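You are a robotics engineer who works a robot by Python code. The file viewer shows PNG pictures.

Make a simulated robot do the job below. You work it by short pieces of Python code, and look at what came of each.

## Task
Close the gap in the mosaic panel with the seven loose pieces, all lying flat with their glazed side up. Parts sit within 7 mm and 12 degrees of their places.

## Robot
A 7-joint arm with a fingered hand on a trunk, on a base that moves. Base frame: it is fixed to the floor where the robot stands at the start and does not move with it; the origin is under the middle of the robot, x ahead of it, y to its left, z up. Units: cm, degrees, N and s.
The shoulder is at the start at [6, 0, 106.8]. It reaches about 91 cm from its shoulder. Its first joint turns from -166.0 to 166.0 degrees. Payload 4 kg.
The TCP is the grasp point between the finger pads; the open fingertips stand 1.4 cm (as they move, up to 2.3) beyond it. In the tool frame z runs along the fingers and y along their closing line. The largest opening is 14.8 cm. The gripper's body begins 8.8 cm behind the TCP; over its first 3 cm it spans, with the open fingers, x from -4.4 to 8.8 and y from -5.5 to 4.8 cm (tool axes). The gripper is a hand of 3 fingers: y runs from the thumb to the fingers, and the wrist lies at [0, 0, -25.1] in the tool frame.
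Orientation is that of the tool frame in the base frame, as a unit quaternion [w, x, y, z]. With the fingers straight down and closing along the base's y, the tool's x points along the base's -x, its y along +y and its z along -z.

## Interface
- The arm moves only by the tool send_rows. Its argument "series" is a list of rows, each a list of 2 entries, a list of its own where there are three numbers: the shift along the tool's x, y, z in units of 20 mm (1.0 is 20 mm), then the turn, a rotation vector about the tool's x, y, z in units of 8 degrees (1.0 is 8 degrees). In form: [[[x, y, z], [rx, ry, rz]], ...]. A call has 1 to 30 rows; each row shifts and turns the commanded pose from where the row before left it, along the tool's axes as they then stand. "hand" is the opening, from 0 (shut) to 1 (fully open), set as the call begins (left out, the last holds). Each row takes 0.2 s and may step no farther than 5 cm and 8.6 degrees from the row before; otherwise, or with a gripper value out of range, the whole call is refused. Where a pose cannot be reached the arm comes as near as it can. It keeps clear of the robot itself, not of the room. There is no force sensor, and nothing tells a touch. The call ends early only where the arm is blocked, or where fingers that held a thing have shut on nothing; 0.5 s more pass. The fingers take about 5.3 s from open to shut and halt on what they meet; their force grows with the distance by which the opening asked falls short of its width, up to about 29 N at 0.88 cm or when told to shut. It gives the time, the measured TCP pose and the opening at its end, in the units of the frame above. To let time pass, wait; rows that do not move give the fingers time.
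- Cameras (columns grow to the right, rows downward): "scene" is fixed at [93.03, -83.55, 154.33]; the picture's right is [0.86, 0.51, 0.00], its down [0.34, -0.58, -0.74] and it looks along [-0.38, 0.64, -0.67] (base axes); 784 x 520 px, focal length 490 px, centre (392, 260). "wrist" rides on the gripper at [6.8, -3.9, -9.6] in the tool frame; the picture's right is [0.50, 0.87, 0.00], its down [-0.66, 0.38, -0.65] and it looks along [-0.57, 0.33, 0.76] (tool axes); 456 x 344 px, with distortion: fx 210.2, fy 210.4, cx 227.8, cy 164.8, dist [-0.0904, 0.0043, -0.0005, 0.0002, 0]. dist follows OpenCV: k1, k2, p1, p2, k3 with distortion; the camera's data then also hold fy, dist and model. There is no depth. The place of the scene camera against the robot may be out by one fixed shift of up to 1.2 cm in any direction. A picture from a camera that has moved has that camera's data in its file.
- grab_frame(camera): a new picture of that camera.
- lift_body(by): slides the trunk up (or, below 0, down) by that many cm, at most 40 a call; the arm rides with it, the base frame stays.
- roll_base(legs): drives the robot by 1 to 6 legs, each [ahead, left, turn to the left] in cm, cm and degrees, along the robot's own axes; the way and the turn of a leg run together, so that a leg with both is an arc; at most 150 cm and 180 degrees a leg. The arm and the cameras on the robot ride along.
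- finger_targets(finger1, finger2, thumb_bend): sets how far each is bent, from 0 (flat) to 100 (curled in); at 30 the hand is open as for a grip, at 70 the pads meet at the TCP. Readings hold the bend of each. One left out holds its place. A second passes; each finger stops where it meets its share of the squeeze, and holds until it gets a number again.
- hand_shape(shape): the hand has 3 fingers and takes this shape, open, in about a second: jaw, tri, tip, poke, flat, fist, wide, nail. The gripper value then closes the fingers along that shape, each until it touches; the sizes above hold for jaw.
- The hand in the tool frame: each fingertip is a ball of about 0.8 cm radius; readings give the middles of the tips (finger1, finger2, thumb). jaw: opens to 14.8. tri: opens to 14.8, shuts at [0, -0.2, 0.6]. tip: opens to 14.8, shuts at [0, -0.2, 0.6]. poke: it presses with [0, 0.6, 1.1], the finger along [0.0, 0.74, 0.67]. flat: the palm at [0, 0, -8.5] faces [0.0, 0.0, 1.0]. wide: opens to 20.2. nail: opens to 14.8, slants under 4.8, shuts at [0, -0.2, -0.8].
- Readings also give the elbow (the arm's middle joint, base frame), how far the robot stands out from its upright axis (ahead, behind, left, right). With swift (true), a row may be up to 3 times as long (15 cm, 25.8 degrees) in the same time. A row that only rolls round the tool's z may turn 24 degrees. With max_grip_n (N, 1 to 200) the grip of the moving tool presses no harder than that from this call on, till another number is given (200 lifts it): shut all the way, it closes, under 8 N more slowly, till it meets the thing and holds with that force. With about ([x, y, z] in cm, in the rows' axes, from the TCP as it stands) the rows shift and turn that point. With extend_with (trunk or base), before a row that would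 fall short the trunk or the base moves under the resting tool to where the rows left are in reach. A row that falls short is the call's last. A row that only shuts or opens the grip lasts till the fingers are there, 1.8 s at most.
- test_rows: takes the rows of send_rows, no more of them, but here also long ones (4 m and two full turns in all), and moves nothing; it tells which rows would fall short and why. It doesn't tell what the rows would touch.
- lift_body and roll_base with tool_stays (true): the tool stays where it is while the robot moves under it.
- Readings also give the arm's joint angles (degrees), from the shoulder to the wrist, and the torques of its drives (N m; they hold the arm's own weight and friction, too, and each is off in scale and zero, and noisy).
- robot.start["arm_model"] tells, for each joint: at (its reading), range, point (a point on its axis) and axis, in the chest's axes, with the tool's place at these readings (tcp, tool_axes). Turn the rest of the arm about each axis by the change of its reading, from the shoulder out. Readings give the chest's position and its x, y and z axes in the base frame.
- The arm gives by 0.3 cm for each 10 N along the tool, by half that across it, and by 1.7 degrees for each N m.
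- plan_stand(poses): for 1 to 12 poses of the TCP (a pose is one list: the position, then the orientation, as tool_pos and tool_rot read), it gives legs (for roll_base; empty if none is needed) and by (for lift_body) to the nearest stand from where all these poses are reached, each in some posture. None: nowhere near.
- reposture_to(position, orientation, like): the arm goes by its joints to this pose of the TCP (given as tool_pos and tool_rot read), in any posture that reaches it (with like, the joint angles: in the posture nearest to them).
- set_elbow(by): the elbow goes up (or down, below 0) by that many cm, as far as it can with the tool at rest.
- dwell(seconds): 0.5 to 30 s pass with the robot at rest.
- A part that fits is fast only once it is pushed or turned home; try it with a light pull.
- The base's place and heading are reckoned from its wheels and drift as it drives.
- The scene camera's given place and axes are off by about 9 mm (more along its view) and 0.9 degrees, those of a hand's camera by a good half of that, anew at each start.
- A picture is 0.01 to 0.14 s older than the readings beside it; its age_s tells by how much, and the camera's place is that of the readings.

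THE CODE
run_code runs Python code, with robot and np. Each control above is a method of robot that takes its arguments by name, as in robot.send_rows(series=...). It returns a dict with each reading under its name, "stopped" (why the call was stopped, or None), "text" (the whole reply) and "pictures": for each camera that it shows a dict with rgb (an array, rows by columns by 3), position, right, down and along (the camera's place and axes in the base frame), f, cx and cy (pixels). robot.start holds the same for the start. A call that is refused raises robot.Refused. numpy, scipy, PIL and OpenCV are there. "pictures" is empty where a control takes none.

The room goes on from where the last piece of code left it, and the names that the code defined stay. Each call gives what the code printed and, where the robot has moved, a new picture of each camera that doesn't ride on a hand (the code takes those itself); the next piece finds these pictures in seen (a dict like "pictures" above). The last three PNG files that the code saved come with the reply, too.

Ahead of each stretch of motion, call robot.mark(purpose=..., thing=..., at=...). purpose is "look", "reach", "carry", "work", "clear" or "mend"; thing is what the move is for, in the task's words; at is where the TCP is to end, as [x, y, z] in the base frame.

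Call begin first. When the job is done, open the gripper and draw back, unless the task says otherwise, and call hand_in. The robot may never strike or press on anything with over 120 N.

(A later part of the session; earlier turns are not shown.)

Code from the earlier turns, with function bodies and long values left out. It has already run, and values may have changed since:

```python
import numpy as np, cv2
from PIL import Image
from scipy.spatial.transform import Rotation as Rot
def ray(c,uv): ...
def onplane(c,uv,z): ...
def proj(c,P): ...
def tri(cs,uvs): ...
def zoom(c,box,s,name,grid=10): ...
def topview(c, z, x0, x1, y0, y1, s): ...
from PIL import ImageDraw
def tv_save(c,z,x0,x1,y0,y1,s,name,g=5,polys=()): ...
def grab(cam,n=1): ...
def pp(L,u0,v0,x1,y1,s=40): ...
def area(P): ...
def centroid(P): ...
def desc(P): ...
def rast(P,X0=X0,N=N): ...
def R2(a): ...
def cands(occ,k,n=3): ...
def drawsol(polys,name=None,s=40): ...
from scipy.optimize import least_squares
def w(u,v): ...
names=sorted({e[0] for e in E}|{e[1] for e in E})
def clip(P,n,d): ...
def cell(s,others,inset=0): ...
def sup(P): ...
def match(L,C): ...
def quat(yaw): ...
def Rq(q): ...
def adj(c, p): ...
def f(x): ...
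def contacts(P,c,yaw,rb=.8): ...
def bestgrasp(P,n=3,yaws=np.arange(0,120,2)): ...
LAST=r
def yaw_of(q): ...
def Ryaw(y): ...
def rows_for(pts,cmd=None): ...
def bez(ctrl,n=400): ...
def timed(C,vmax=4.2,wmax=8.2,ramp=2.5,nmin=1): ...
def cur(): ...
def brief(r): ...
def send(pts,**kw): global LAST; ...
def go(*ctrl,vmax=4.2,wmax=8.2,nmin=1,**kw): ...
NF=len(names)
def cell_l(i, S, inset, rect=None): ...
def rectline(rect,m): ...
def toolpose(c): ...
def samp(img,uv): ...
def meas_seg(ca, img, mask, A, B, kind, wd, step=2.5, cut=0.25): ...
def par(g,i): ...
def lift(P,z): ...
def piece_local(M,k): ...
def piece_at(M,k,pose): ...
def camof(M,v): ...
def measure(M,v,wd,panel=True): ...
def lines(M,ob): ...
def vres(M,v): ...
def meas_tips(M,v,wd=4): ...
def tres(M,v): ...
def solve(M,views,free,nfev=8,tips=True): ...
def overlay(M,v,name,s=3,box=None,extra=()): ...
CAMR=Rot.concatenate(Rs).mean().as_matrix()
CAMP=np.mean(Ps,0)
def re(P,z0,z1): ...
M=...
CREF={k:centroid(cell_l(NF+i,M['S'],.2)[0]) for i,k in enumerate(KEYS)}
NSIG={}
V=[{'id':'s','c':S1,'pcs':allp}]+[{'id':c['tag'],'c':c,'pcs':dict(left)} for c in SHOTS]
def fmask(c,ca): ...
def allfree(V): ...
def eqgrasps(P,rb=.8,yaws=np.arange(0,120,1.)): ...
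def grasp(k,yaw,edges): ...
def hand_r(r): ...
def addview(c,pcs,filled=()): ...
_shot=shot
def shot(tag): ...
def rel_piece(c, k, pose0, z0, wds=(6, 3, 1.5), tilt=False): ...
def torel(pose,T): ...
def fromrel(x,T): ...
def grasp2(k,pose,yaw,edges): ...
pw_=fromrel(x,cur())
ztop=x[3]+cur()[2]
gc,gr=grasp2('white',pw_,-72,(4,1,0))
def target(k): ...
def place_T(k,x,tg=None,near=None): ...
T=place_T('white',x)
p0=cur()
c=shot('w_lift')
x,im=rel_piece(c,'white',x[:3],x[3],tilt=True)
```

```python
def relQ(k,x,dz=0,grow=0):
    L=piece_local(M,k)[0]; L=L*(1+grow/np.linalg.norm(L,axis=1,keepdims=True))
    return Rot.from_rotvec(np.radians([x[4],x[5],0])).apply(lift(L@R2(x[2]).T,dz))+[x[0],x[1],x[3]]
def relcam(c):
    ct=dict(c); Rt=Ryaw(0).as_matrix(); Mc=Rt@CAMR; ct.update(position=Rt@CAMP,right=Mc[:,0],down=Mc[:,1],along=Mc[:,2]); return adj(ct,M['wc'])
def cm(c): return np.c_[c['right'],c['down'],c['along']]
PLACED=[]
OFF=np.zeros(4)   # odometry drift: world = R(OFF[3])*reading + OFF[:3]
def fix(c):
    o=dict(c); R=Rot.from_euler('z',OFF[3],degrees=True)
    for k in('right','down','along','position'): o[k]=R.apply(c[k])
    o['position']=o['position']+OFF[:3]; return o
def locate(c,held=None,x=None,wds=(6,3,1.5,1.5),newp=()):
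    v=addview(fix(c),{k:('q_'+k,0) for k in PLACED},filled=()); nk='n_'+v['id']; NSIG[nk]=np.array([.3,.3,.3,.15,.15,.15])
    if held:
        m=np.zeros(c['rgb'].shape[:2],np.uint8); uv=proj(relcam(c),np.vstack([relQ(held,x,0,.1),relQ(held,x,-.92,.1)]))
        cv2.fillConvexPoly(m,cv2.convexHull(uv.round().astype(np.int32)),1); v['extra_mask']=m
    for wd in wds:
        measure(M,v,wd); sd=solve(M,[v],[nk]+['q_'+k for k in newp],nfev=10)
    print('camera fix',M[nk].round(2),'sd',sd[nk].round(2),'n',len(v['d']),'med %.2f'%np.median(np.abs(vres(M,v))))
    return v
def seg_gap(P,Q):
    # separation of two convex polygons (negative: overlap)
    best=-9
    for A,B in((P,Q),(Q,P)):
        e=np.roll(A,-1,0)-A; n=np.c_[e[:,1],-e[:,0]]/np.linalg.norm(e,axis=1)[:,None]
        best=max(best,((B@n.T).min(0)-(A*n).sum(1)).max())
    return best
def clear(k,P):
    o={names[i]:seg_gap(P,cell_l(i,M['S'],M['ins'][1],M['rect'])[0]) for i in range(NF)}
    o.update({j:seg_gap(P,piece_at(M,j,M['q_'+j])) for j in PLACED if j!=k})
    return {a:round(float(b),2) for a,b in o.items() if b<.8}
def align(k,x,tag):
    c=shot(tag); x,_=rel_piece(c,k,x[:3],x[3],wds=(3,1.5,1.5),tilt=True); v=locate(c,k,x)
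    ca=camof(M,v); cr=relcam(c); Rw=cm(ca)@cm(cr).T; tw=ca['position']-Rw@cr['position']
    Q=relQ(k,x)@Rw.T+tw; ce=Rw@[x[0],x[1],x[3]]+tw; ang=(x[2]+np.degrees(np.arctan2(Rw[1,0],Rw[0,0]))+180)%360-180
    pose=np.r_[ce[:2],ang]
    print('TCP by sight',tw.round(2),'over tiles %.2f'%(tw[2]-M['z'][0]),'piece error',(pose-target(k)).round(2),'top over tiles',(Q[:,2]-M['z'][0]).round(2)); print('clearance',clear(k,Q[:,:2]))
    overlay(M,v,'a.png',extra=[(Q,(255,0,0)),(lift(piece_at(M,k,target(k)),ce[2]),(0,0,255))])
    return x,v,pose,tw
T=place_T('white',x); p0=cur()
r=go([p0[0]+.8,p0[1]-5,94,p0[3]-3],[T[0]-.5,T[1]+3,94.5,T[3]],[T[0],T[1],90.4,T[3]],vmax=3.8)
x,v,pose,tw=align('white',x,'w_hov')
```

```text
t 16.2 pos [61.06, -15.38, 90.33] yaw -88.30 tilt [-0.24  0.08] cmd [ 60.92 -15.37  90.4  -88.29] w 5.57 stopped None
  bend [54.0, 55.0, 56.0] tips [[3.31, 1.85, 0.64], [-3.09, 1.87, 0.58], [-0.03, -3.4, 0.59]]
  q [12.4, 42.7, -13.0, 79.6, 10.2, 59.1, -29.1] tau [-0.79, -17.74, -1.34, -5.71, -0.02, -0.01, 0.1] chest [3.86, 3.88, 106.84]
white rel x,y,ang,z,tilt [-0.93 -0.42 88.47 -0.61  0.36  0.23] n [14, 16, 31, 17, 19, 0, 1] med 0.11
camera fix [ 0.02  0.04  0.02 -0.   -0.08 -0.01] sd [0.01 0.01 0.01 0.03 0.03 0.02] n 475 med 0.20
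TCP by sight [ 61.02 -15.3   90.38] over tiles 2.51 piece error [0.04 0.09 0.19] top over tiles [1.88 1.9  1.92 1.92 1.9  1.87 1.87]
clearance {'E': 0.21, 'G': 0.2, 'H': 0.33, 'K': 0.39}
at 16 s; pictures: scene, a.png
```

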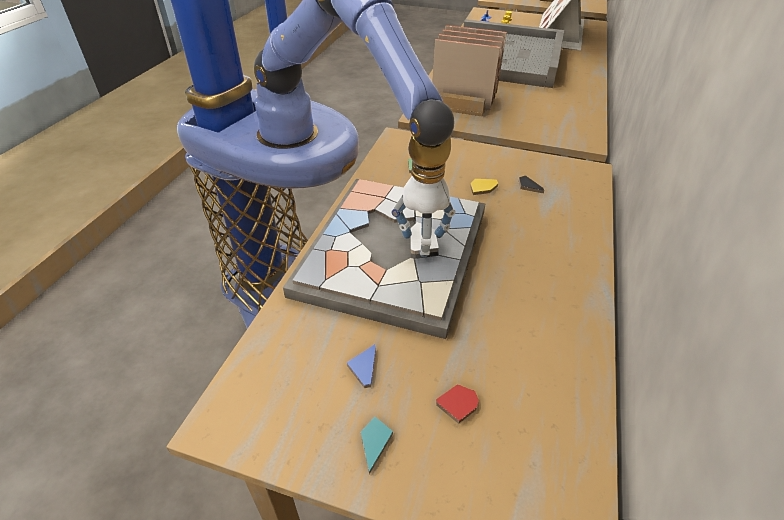

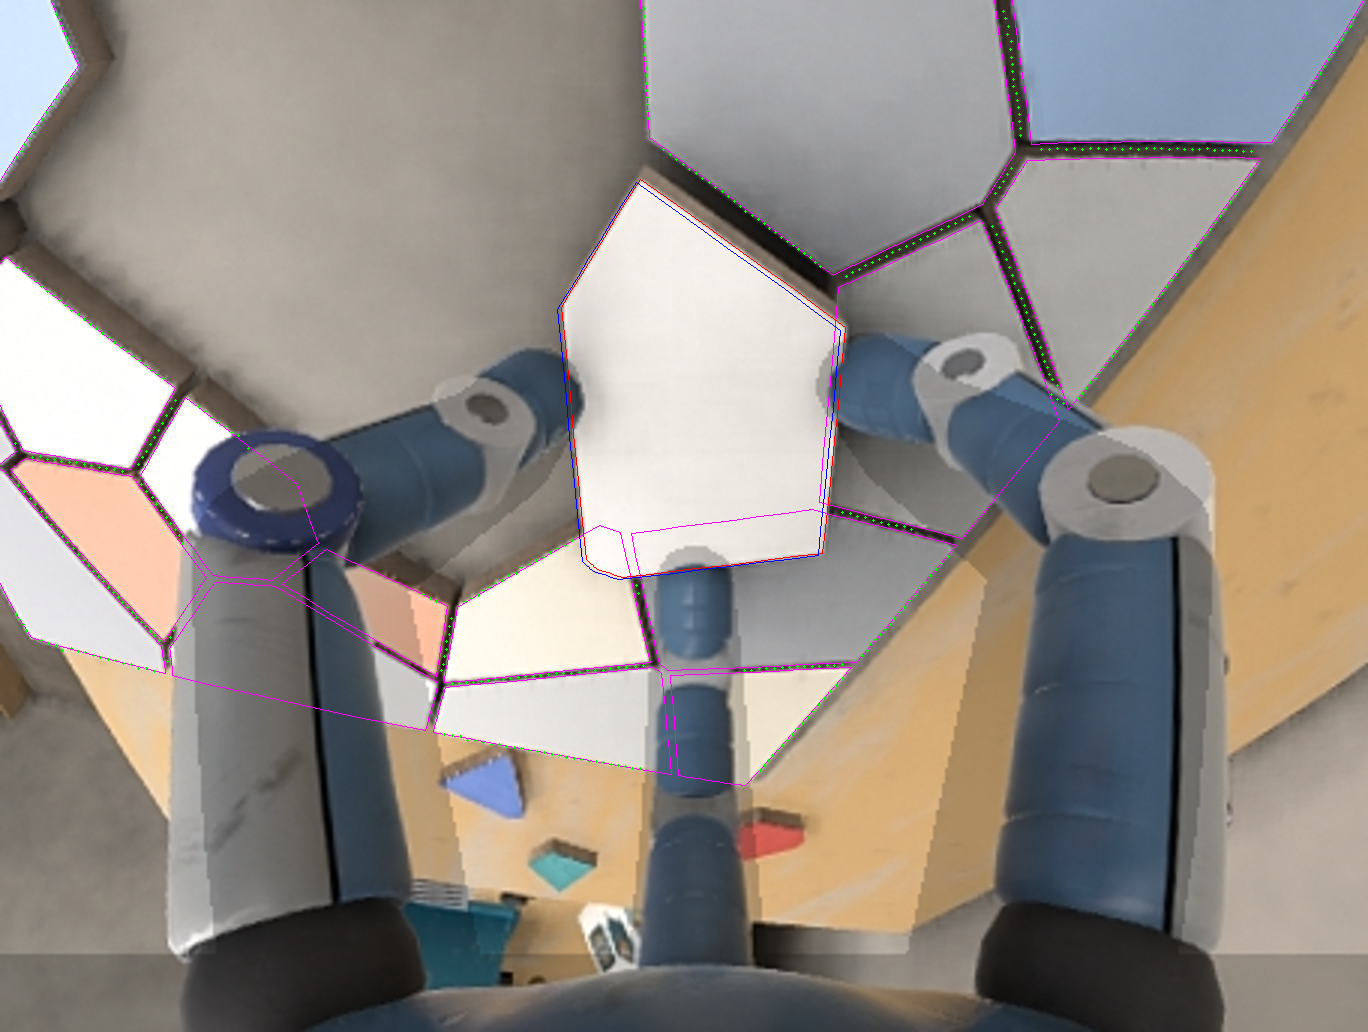

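```python
HV=[v]
def lower(k,x,pose,tw,h=1.58,tg=None):
    tg=target(k) if tg is None else tg
    da=tg[2]-pose[2]; tcp=tg[:2]+R2(da)@(tw[:2]-pose[:2]); d=R2(-OFF[3])@(tcp-tw[:2])
    T=cur()+np.r_[d,h-(tw[2]-M['z'][0]),da]
    return go(T,nmin=3)
lower('white',x,pose,tw)
x,v,pose,tw=align('white',x,'w_low')
```

```text
t 17.1 pos [60.91, -15.54, 89.5] yaw -88.30 tilt [-0.24 -0.08] cmd [ 60.88 -15.46  89.47 -88.49] w 5.56 stopped None
  bend [54.0, 55.0, 56.0] tips [[3.31, 1.85, 0.64], [-3.09, 1.87, 0.58], [-0.04, -3.31, 0.63]]
  q [12.7, 43.4, -12.9, 80.1, 10.3, 57.9, -29.4] tau [-0.66, -17.55, -1.18, -5.47, 0.01, 0.01, 0.04] chest [3.85, 3.88, 106.84]
white rel x,y,ang,z,tilt [-0.93 -0.41 88.24 -0.59  0.23  0.54] n [15, 16, 31, 17, 18, 0, 1] med 0.10
camera fix [ 0.08 -0.    0.11 -0.02  0.02 -0.01] sd [0.01 0.01 0.01 0.03 0.03 0.02] n 462 med 0.19
TCP by sight [ 60.9  -15.54  89.5 ] over tiles 1.63 piece error [-0.08 -0.15 -0.05] top over tiles [1.   1.03 1.08 1.08 1.06 1.   1.  ]
clearance {'E': 0.46, 'G': 0.45, 'H': 0.24, 'K': 0.16}
at 17 s; pictures: scene, a.png
```

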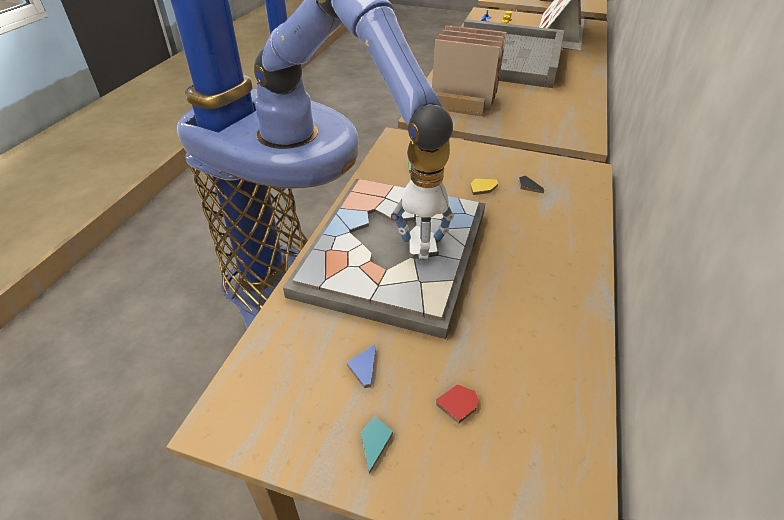

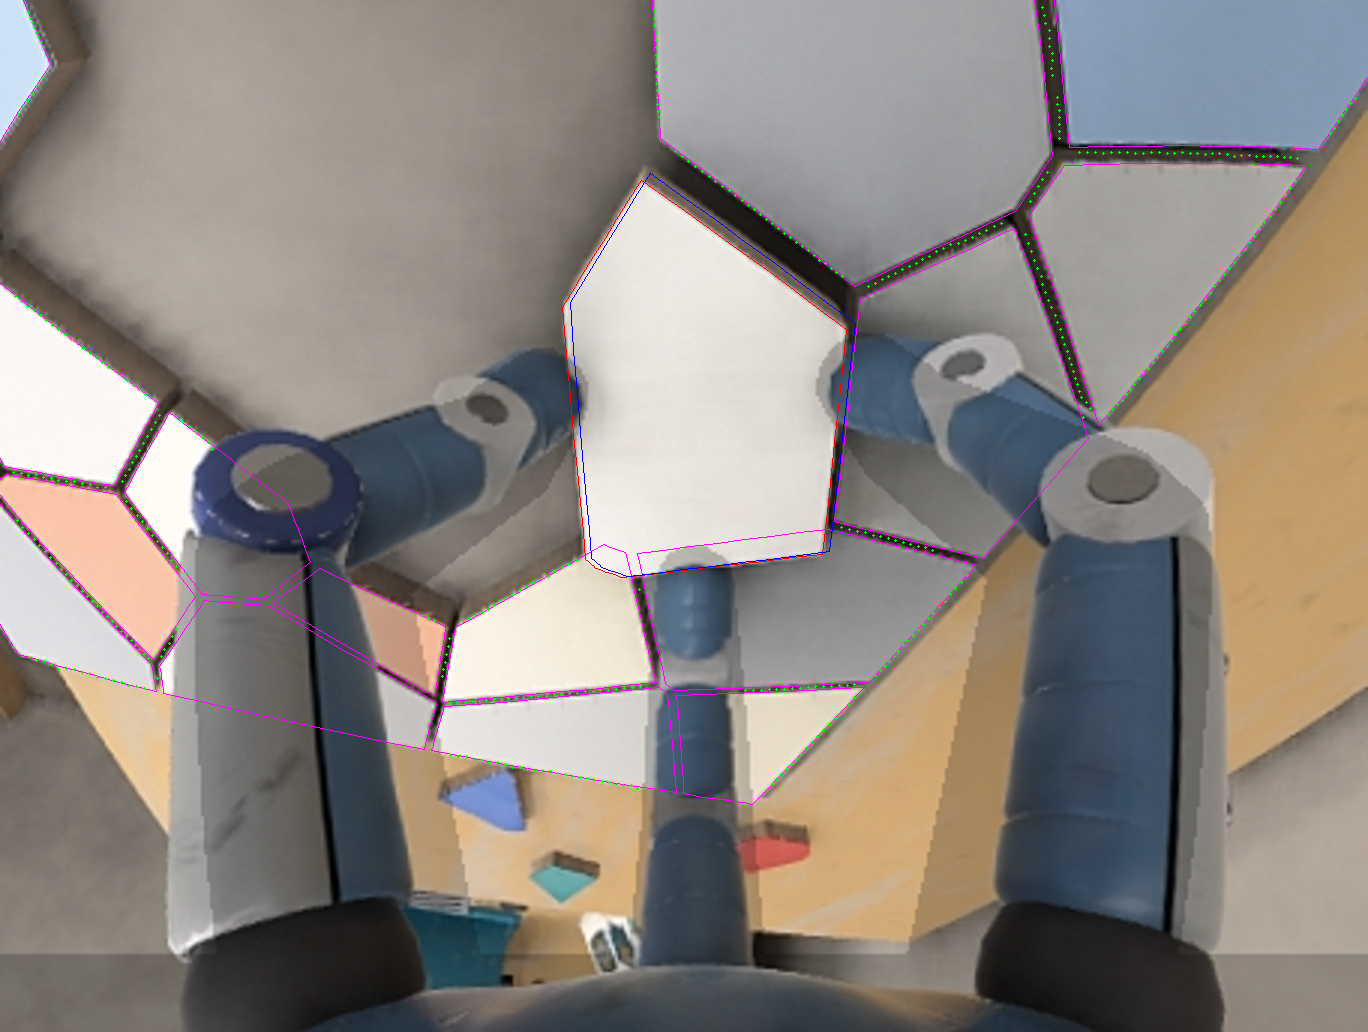

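```python
HV.append(v)
go(cur()+[.08,.11,-.06,0],nmin=1)
x,v,pose,tw=align('white',x,'w_low2')
```

```text
t 17.5 pos [60.95, -15.44, 89.44] yaw -88.38 tilt [-0.16 -0.16] cmd [ 60.96 -15.35  89.41 -88.49] w 5.56 stopped None
  bend [54.0, 55.0, 56.0] tips [[3.31, 1.85, 0.64], [-3.09, 1.87, 0.58], [0.06, -3.46, 0.55]]
  q [12.5, 43.3, -12.9, 80.2, 10.2, 57.8, -29.2] tau [-1.16, -17.15, -0.94, -5.2, 0.13, 0.07, 0.08] chest [3.84, 3.89, 106.84]
white rel x,y,ang,z,tilt [-0.91 -0.42 87.93 -0.6   0.31  0.49] n [14, 16, 31, 17, 20, 0, 1] med 0.10
camera fix [ 0.08 -0.04 -0.1   0.09 -0.05  0.06] sd [0.01 0.01 0.01 0.03 0.03 0.02] n 466 med 0.19
TCP by sight [ 60.94 -15.41  89.5 ] over tiles 1.63 piece error [-0.04 -0.05 -0.37] top over tiles [0.99 1.03 1.06 1.05 1.03 0.99 0.99]
clearance {'E': 0.33, 'G': 0.35, 'H': 0.28, 'K': 0.26}
at 18 s; pictures: scene, a.png
```

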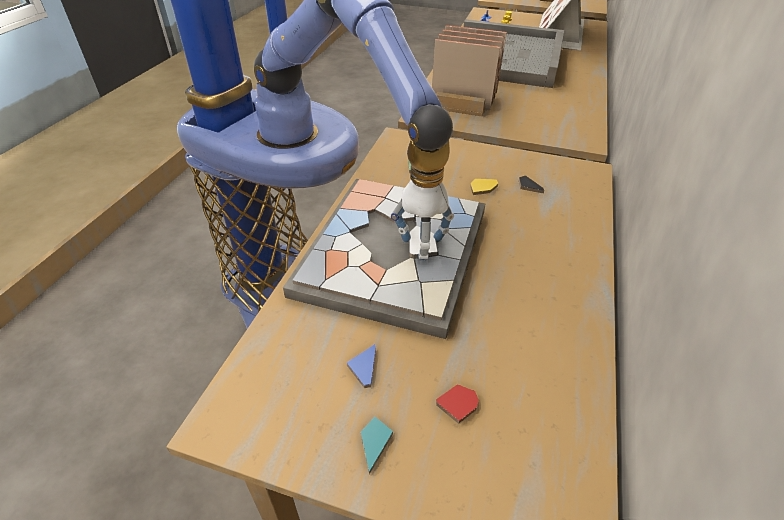

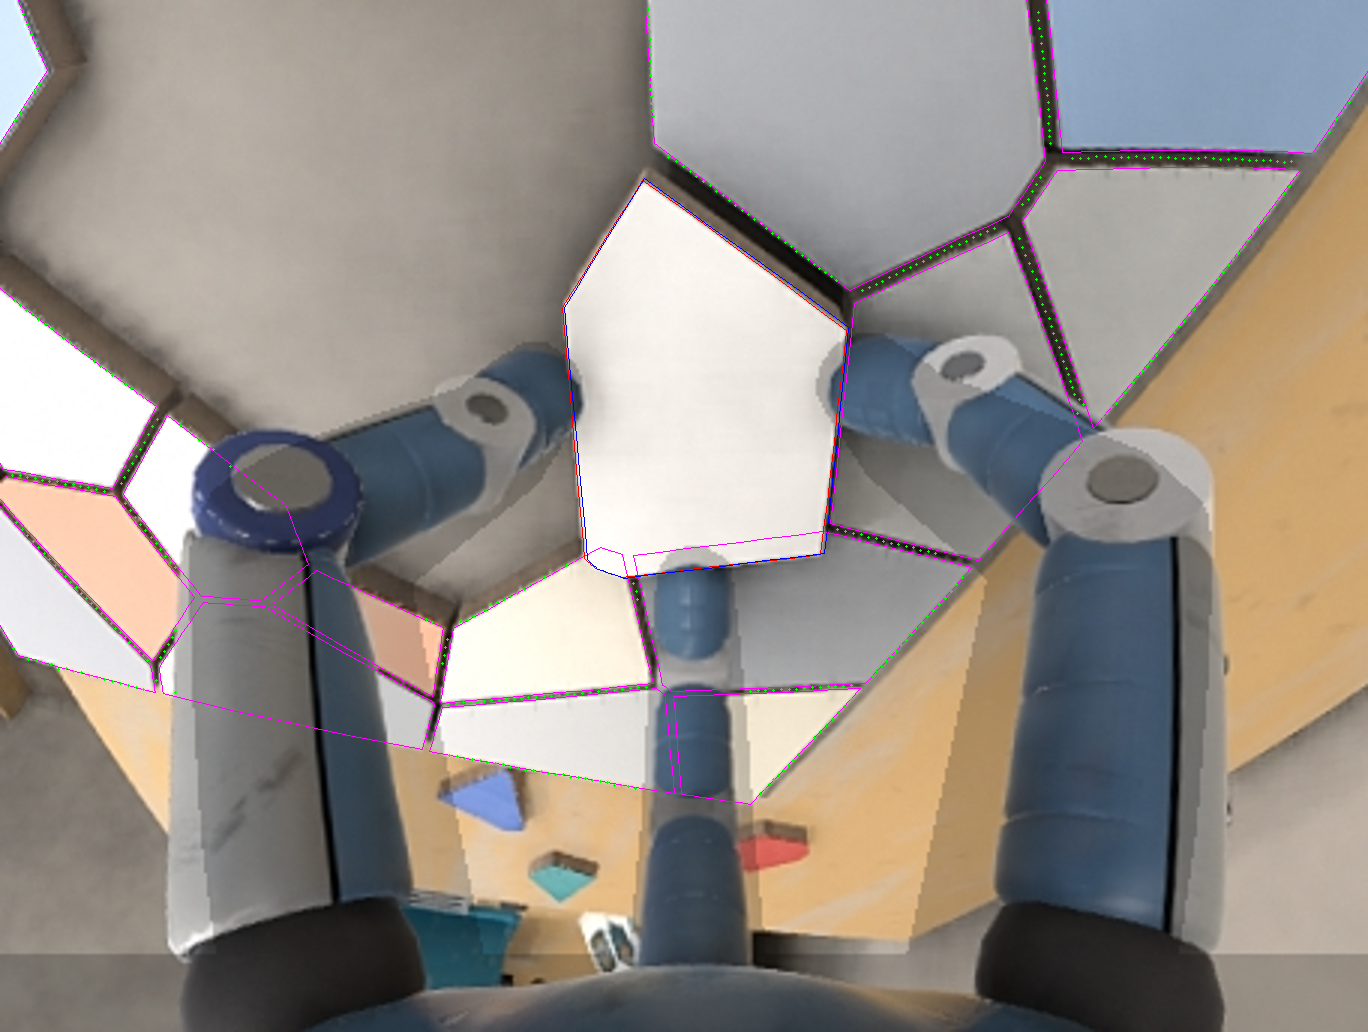

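```python
def release(k,x,pose,tag,dw=1.5):
    robot.mark(purpose='clear',thing=k+' loose piece',at=[float(a) for a in cur()[:3]])
    send([cur()],hand=float((LAST['width']+dw)/14.8))
    c=shot(tag); x2,im=rel_piece(c,k,x[:3],x[3]-1.0,wds=(7,4,2,1.5),tilt=True); im.save('b.png')
    v=locate(c,k,x2); ca=camof(M,v); cr=relcam(c); Rw=cm(ca)@cm(cr).T; tw=ca['position']-Rw@cr['position']
    Q=relQ(k,x2)@Rw.T+tw; ce=Rw@[x2[0],x2[1],x2[3]]+tw; ang=(x2[2]+np.degrees(np.arctan2(Rw[1,0],Rw[0,0]))+180)%360-180
    M['q_'+k]=np.r_[ce[:2],ang]
    print('error',(M['q_'+k]-target(k)).round(2),'top over tiles',(Q[:,2]-M['z'][0]).round(2),clear(k,Q[:,:2]))
    return c
c=release('white',x,pose,'w_rel')
```

```text
t 18.8 pos [60.94, -15.43, 89.45] yaw -88.38 tilt [-0.32 -0.  ] cmd [ 60.96 -15.35  89.41 -88.49] w 7.21 stopped None
  bend [50.0, 50.0, 51.0] tips [[3.89, 2.2, 0.49], [-4.0, 2.25, 0.49], [0.01, -4.31, 0.67]]
  q [12.5, 43.3, -12.9, 80.2, 10.3, 57.8, -29.3] tau [-0.38, -16.47, -1.07, -5.61, 0.09, 0.06, 0.04] chest [3.85, 3.89, 106.84]
white rel x,y,ang,z,tilt [-1.01 -0.26 86.35 -1.66  0.35 -0.29] n [23, 27, 28, 16, 31, 0, 1] med 0.13
camera fix [ 0.08 -0.04 -0.09  0.06 -0.05  0.07] sd [0.01 0.01 0.01 0.03 0.03 0.02] n 425 med 0.20
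error [ 0.11  0.08 -1.94] top over tiles [-0.01 -0.01 -0.04 -0.06 -0.04 -0.01 -0.01] {'E': 0.11, 'G': 0.11, 'H': 0.22, 'K': 0.36}
at 19 s; pictures: scene, b.png
```

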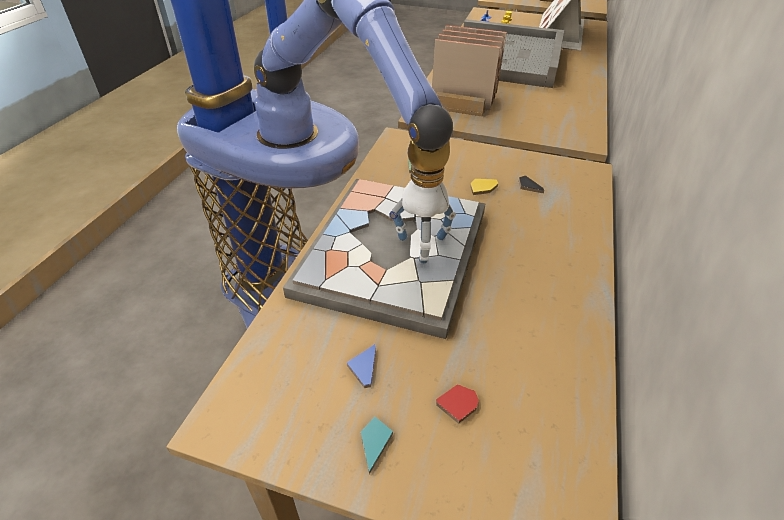

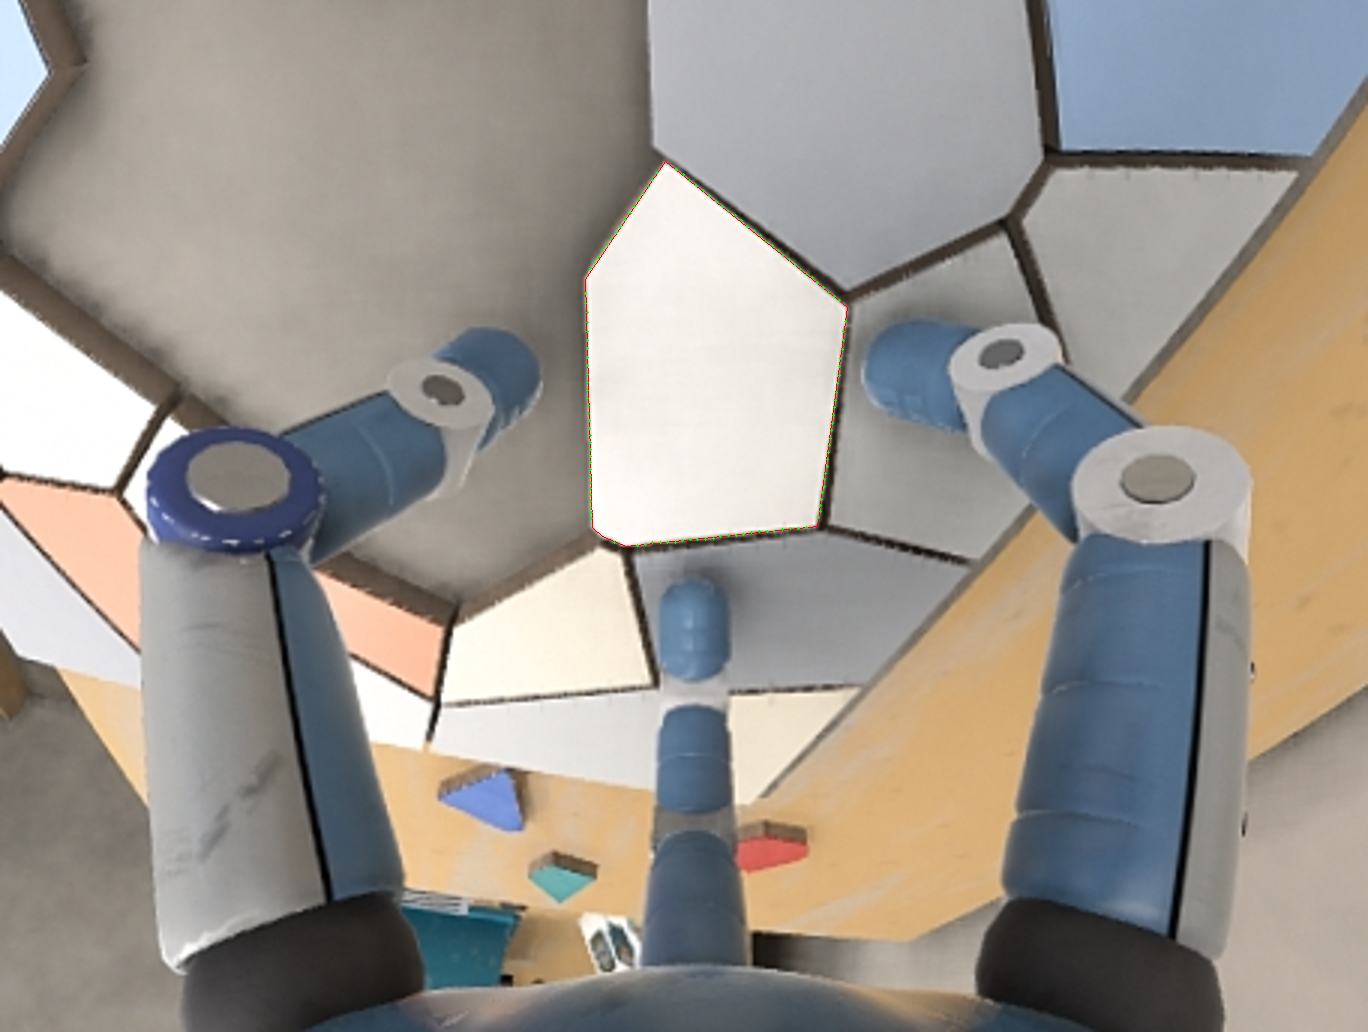

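```python
PLACED.append('white')
v=locate(c,newp=['white']); HV=[HV[0],v]
def refit(extra=()):
    VV=V+HV
    for u in HV:
        if not u.get('moved'): NSIG['n_'+u['id']]=np.array([.1,.1,.1,.08,.08,.08])
    for _ in range(2):
        for u in VV: measure(M,u,1.5)
        solve(M,VV,[k for k in allfree(VV) if k not in('wc','rb')],nfev=5)
    print('refit',M['z'].round(2),M['ins'].round(3),M['rect'].round(2),[round(float(np.median(np.abs(vres(M,u)))),2) for u in VV],{k:(M['q_'+k]-target(k)).round(2).tolist() for k in PLACED})
refit()
def pick_grasp(k,pose,yaw0,span=8):
    P=piece_at(M,k,pose); G=eqgrasps(P,yaws=np.arange(yaw0-span,yaw0+span+.1,1.))
    g=min(G,key=lambda g:np.abs(g[3][:,1]).max()+25*max(0,.8-g[3][:,2].min()))
    print(k,'grasp yaw',g[0],g[1].round(2),'r %.2f'%g[2],g[3][:,1:].T.round(1).tolist()); return g[1],g[2],g[0]
gc,gr,gy=pick_grasp('black',M['p_black'],-86)
robot.mark(purpose='reach',thing='black loose piece',at=[float(gc[0]),float(gc[1]),85.7])
p0=cur()
ctrl=[p0,[p0[0],p0[1],95,p0[3]],[gc[0]-2,gc[1]-3,96,gy],[gc[0],gc[1],91,gy],[gc[0],gc[1],87.3,gy]]
pts=timed(bez(ctrl)); print(pts.round(1)); print(robot.test_rows(series=rows_for(pts))['text'])
```

```text
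camera fix [ 0.09 -0.05 -0.1   0.06 -0.07  0.06] sd [0.01 0.01 0.01 0.03 0.03 0.02] n 623 med 0.20
refit [87.87 84.87] [0.156 0.138] [ 54.72 -15.91  13.14  14.45  17.96] [0.09, 0.12, 0.12, 0.12, 0.17, 0.09, 0.12] {'white': [0.11, 0.09, -1.93]}
black grasp yaw -85.0 [70.54 22.72] r 2.78 [[3.3, 22.4, -22.5], [2.8, 2.4, 1.4], [3.0, 0.0, 5.0]]
[[ 61.1 -14.9  90.4 -88.4]
 [ 61.6 -12.6  91.8 -88.2]
 [ 62.4  -8.9  92.8 -87.8]
 [ 63.3  -5.1  93.3 -87.5]
 [ 64.1  -1.3  93.7 -87.1]
 [ 65.    2.5  93.8 -86.8]
 [ 66.    6.3  93.8 -86.4]
 [ 66.9  10.1  93.5 -86.1]
 [ 67.9  13.9  93.  -85.7]
 [ 68.9  17.6  92.1 -85.4]
 [ 69.9  21.   90.5 -85.1]
 [ 70.5  22.6  88.5 -85. ]
 [ 70.5  22.7  87.3 -85. ]]
every row is in reach
fingertips at the last pose, as now bent (base frame): [[72.5, 26.8, 86.8], [73.2, 18.9, 86.8], [66.2, 22.3, 86.8]]
at 19 s; pictures: scene
```

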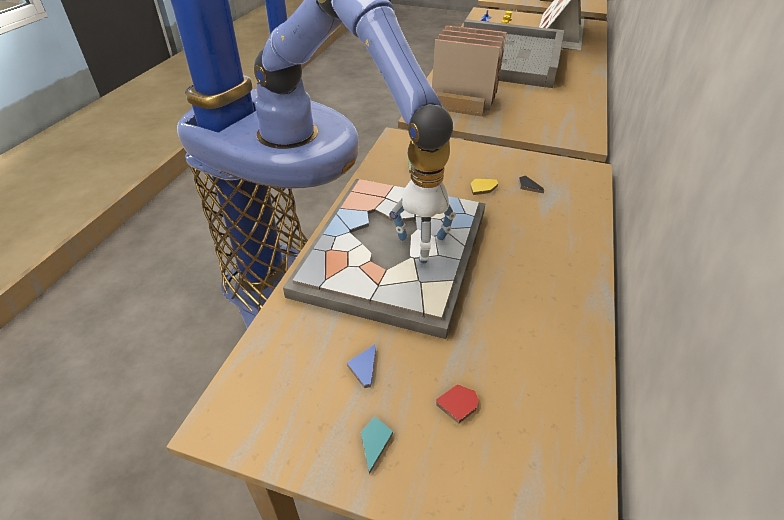

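```python
def arc(T,ztop=93.5,up=1.2,down=.8,vmax=4.0,wmax=8.3,v0=1.3):
    p0=cur(); T=np.array(T,float); a=p0+[0,0,up,0]; b=T+[0,0,down,0]
    h=(8*ztop-a[2]-b[2])/6
    C=np.vstack([bez([p0,a],30)[:-1],bez([a,np.r_[a[:2],h,a[3]],np.r_[b[:2],h,b[3]],b],600),bez([b,T],30)[1:]])
    d=np.diff(C,axis=0); cost=np.maximum(np.hypot(np.linalg.norm(d[:,:2],axis=1)/vmax,d[:,2]/(v0*1.3)),np.abs(d[:,3])/wmax)+1e-9
    s=np.r_[0,np.cumsum(cost)]; n=1
    while True:
        i=np.arange(n)+.5; vv=np.minimum(1,np.minimum(i+.25,n-i+.25)/2.2)
        if vv.sum()>=s[-1]: break
        n+=1
    ss=np.cumsum(vv)/vv.sum()*s[-1]
    return np.c_[[np.interp(ss,s,C[:,j]) for j in range(4)]].T
def look_piece(k,pose,tag):
    c=shot(tag); x,im=rel_piece(c,k,torel(pose,cur()),M['z'][1]-cur()[2],wds=(7,4,2,1.5)); im.save('a.png')
    ps=fromrel(x,cur()); print('pose',ps.round(2),'expected',np.round(pose,2),'top',round(x[3]+cur()[2],2)); return x,ps,x[3]+cur()[2]
pts=arc([gc[0],gc[1],87.3,gy],ztop=92.5,up=.8,down=2); print(pts.round(1))
send(pts,hand=hand_r(gr+.8))
x,ps,ztop=look_piece('black',M['p_black'],'k_hov')
```

```text
[[ 61.  -15.4  90.  -88.5]
 [ 61.2 -14.3  91.1 -88.4]
 [ 62.1 -11.   91.8 -88.1]
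 [ 63.   -7.4  92.2 -87.8]
 [ 63.9  -3.7  92.4 -87.4]
 [ 64.8  -0.   92.5 -87.1]
 [ 65.7   3.7  92.5 -86.7]
 [ 66.7   7.4  92.4 -86.4]
 [ 67.6  11.   92.2 -86.1]
 [ 68.5  14.7  91.9 -85.7]
 [ 69.4  18.2  91.4 -85.4]
 [ 70.2  21.3  90.6 -85.1]
 [ 70.5  22.7  89.1 -85. ]
 [ 70.5  22.7  87.8 -85. ]
 [ 70.5  22.7  87.3 -85. ]]
t 22.3 pos [70.51, 22.77, 87.33] yaw -85.22 tilt [-0.15 -0.33] cmd [ 70.54  22.72  87.3  -85.  ] w 5.63 stopped None
  bend [55.0, 55.0, 55.0] tips [[3.12, 1.8, 0.58], [-3.16, 1.8, 0.5], [-0.06, -3.6, 0.64]]
  q [-21.1, 62.9, -10.0, 45.6, 9.1, 72.3, 8.8] tau [-0.76, -20.47, -0.75, -5.82, 0.08, -0.04, 0.04] chest [3.85, 3.89, 106.82]
black rel x,y,ang,z,tilt [ -0.7    0.96 389.11  -2.58   0.01  -0.01] n [26, 0, 1, 29, 11, 18] med 0.20
pose [ 71.44  23.5  304.11] expected [ 71.25  23.43 304.41] top 84.72
at 22 s; pictures: scene, a.png
```

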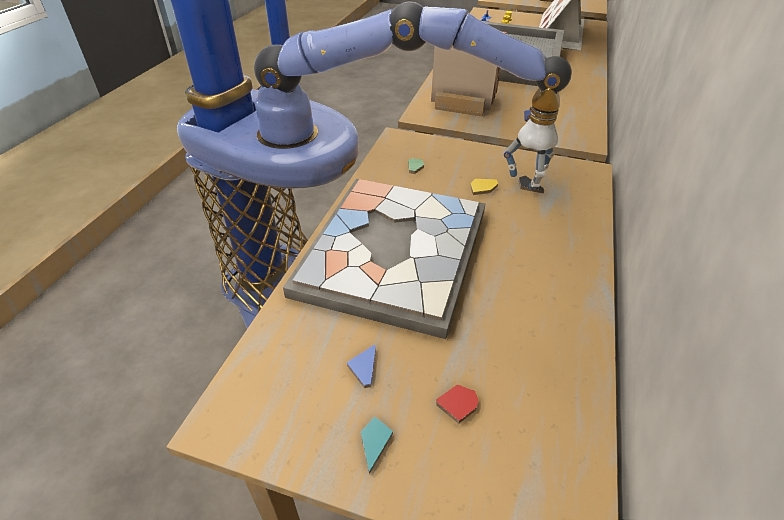

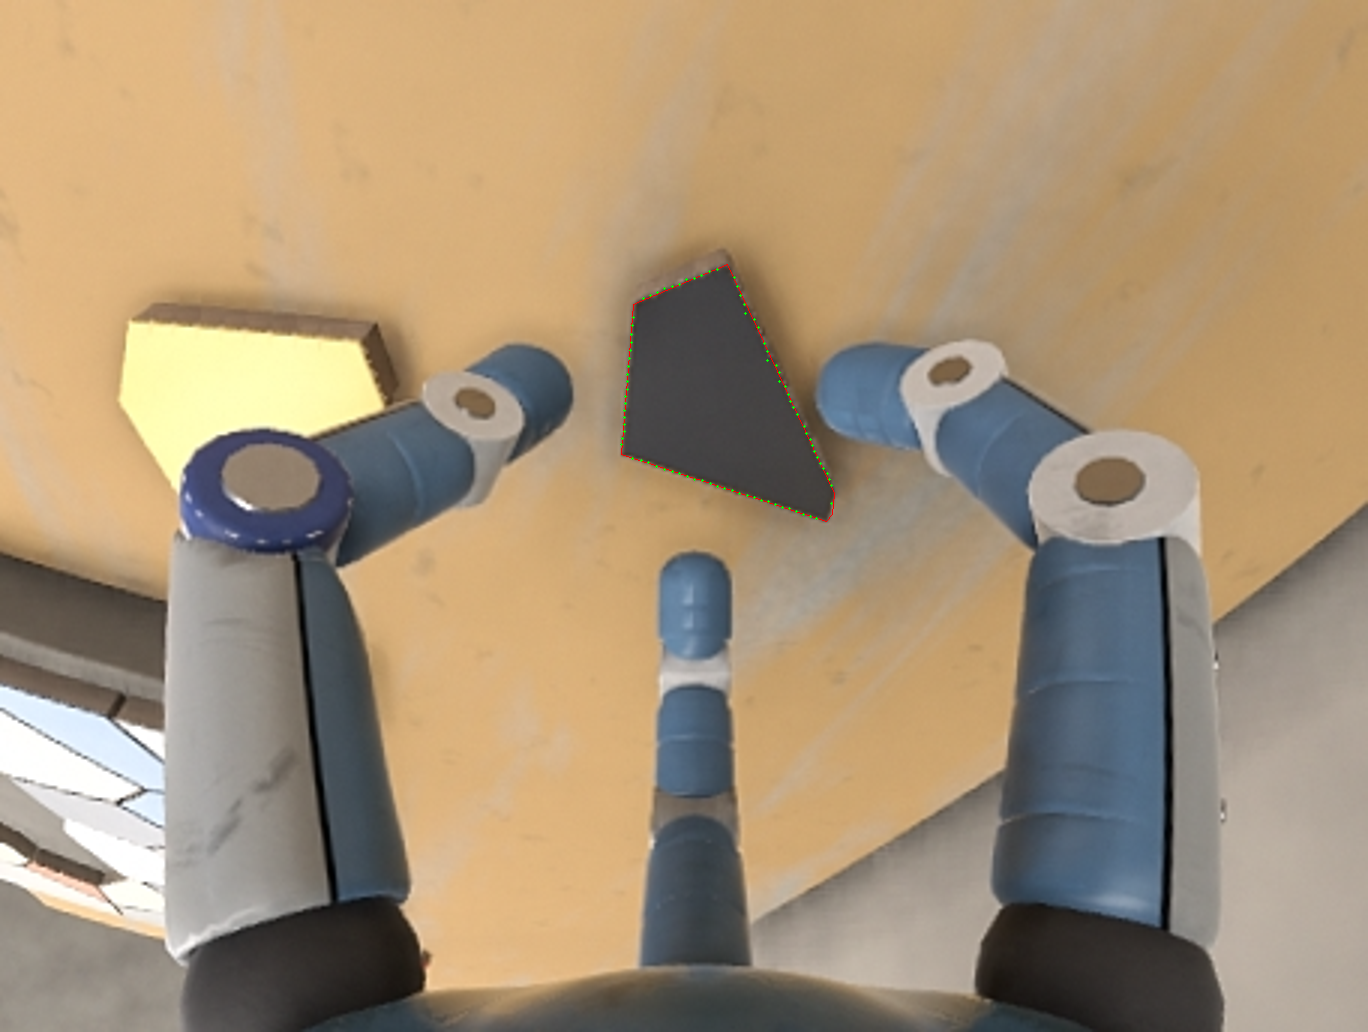

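```python
ps=(ps+M['p_black'])/2
gc,gr,gy=pick_grasp('black',ps,gy,span=0)
go([gc[0],gc[1],85.76,gy],nmin=3)
send([cur()],hand=0,max_grip_n=5)
c=shot('k_grip'); x,im=rel_piece(c,'black',torel(ps,cur()),-.9,tilt=True); im.save('a.png')
print(contacts(piece_at(M,'black',x[:3]),np.zeros(2),0).round(2))
```

```text
black grasp yaw -85.0 [70.64 22.75] r 2.78 [[3.4, 22.5, -22.3], [2.8, 2.4, 1.4], [3.0, 0.0, 5.0]]
t 23.2 pos [70.54, 22.79, 85.88] yaw -85.22 tilt [-0.15 -0.33] cmd [ 70.64  22.75  85.76 -85.  ] w 5.63 stopped None
  bend [55.0, 55.0, 55.0] tips [[3.12, 1.8, 0.58], [-3.16, 1.8, 0.5], [-0.06, -3.6, 0.64]]
  q [-21.1, 64.3, -9.8, 45.4, 9.2, 71.1, 8.9] tau [-0.62, -20.51, -0.74, -6.0, 0.09, -0.05, 0.06] chest [3.86, 3.89, 106.82]
t 24.9 pos [70.55, 22.69, 85.91] yaw -85.22 tilt [-0.07 -0.25] cmd [ 70.64  22.75  85.76 -85.  ] w 3.52 stopped None
  bend [61.0, 62.0, 61.0] tips [[2.25, 1.24, 0.6], [-2.07, 1.14, 0.5], [-0.07, -2.27, 0.44]]
  q [-21.1, 64.2, -9.8, 45.4, 9.2, 71.1, 8.9] tau [-0.39, -19.22, -0.73, -5.69, 0.08, 0.09, 0.04] chest [3.84, 3.89, 106.83]
black rel x,y,ang,z,tilt [ -0.51   0.88 389.04  -1.31   0.15  -1.52] n [19, 0, 1, 10, 12, 4] med 0.14
[[  2.73   3.66   2.59   3.  ]
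 [  2.96  22.74   2.41   0.  ]
 [  2.72 -22.11   1.29   5.  ]]
at 25 s; pictures: scene, a.png
```

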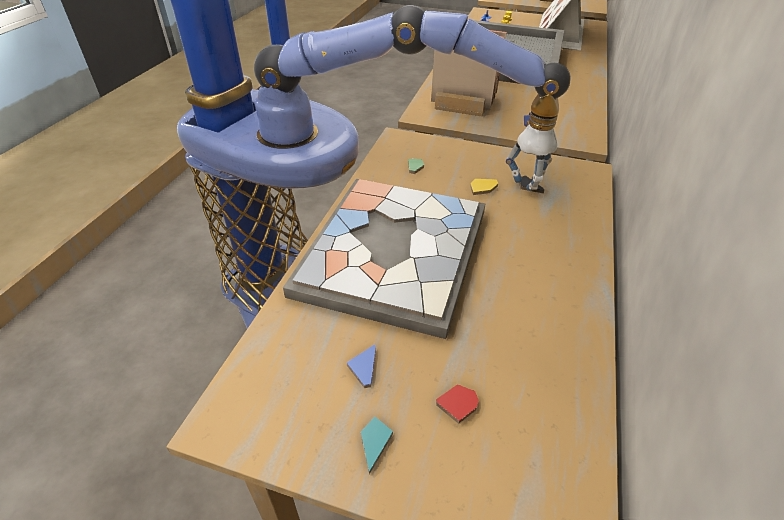

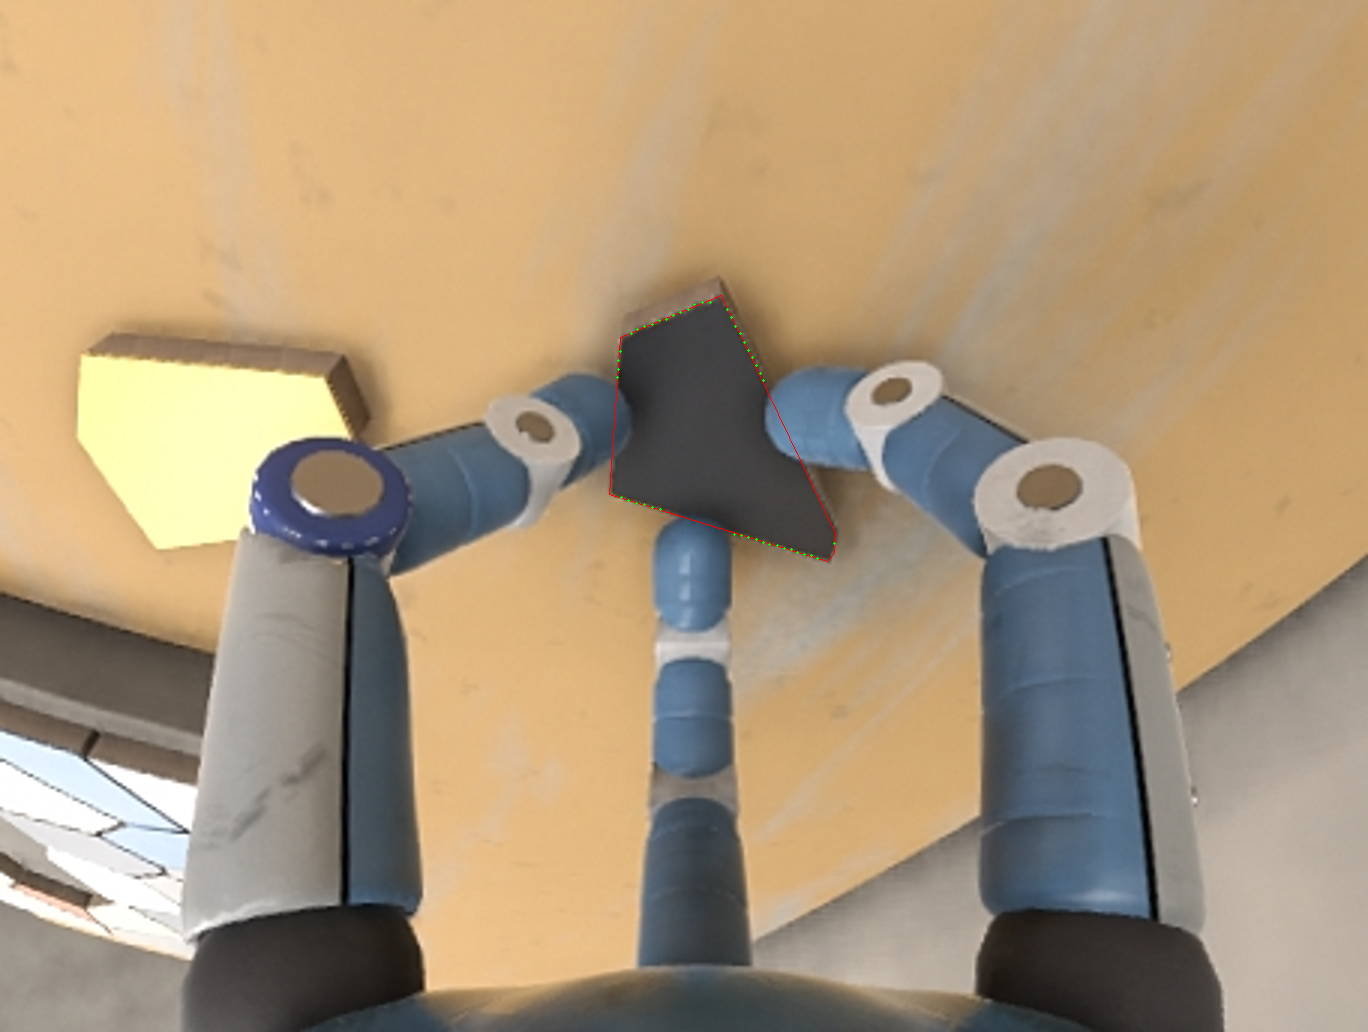

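```python
robot.mark(purpose='mend',thing='black loose piece',at=[float(gc[0]),float(gc[1]),85.55])
p0=cur()
send([p0,p0,p0+[0,0,-.1,0],p0+[0,0,-.3,0]],hand=hand_r(gr+.3))
send([cur()],hand=0,max_grip_n=5)
c=shot('k_grip2'); x,im=rel_piece(c,'black',x[:3],-.8,tilt=True); im.save('a.png')
print(contacts(piece_at(M,'black',x[:3]),np.zeros(2),0).round(2),[round(np.hypot(*t[:2]),2) for t in LAST['fingertips']])
```

```text
t 27.0 pos [70.59, 22.71, 85.65] yaw -85.22 tilt [-0.15 -0.33] cmd [ 70.64  22.75  85.46 -85.  ] w 4.59 stopped None
  bend [58.0, 58.0, 58.0] tips [[2.54, 1.55, 0.54], [-2.75, 1.51, 0.56], [-0.09, -3.02, 0.61]]
  q [-21.0, 64.5, -9.8, 45.6, 9.2, 70.6, 8.9] tau [-0.6, -20.19, -0.83, -6.27, 0.06, 0.08, 0.08] chest [3.86, 3.9, 106.82]
t 28.2 pos [70.59, 22.71, 85.64] yaw -85.22 tilt [-0.07 -0.25] cmd [ 70.64  22.75  85.46 -85.  ] w 3.72 stopped None
  bend [60.0, 61.0, 60.0] tips [[2.3, 1.36, 0.62], [-2.16, 1.26, 0.49], [0.06, -2.65, 0.64]]
  q [-21.0, 64.5, -9.8, 45.6, 9.2, 70.6, 8.9] tau [-0.37, -20.63, -0.78, -6.13, 0.09, 0.04, 0.04] chest [3.86, 3.9, 106.82]
black rel x,y,ang,z,tilt [ -0.48   0.89 388.88  -0.88   0.56  -2.36] n [18, 0, 1, 8, 12, 6] med 0.15
[[  2.72   3.82   2.57   3.  ]
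 [  2.98  22.9    2.42   0.  ]
 [  2.71 -21.94   1.27   5.  ]] [np.float64(2.67), np.float64(2.5), np.float64(2.65)]
at 28 s; pictures: scene, a.png
```

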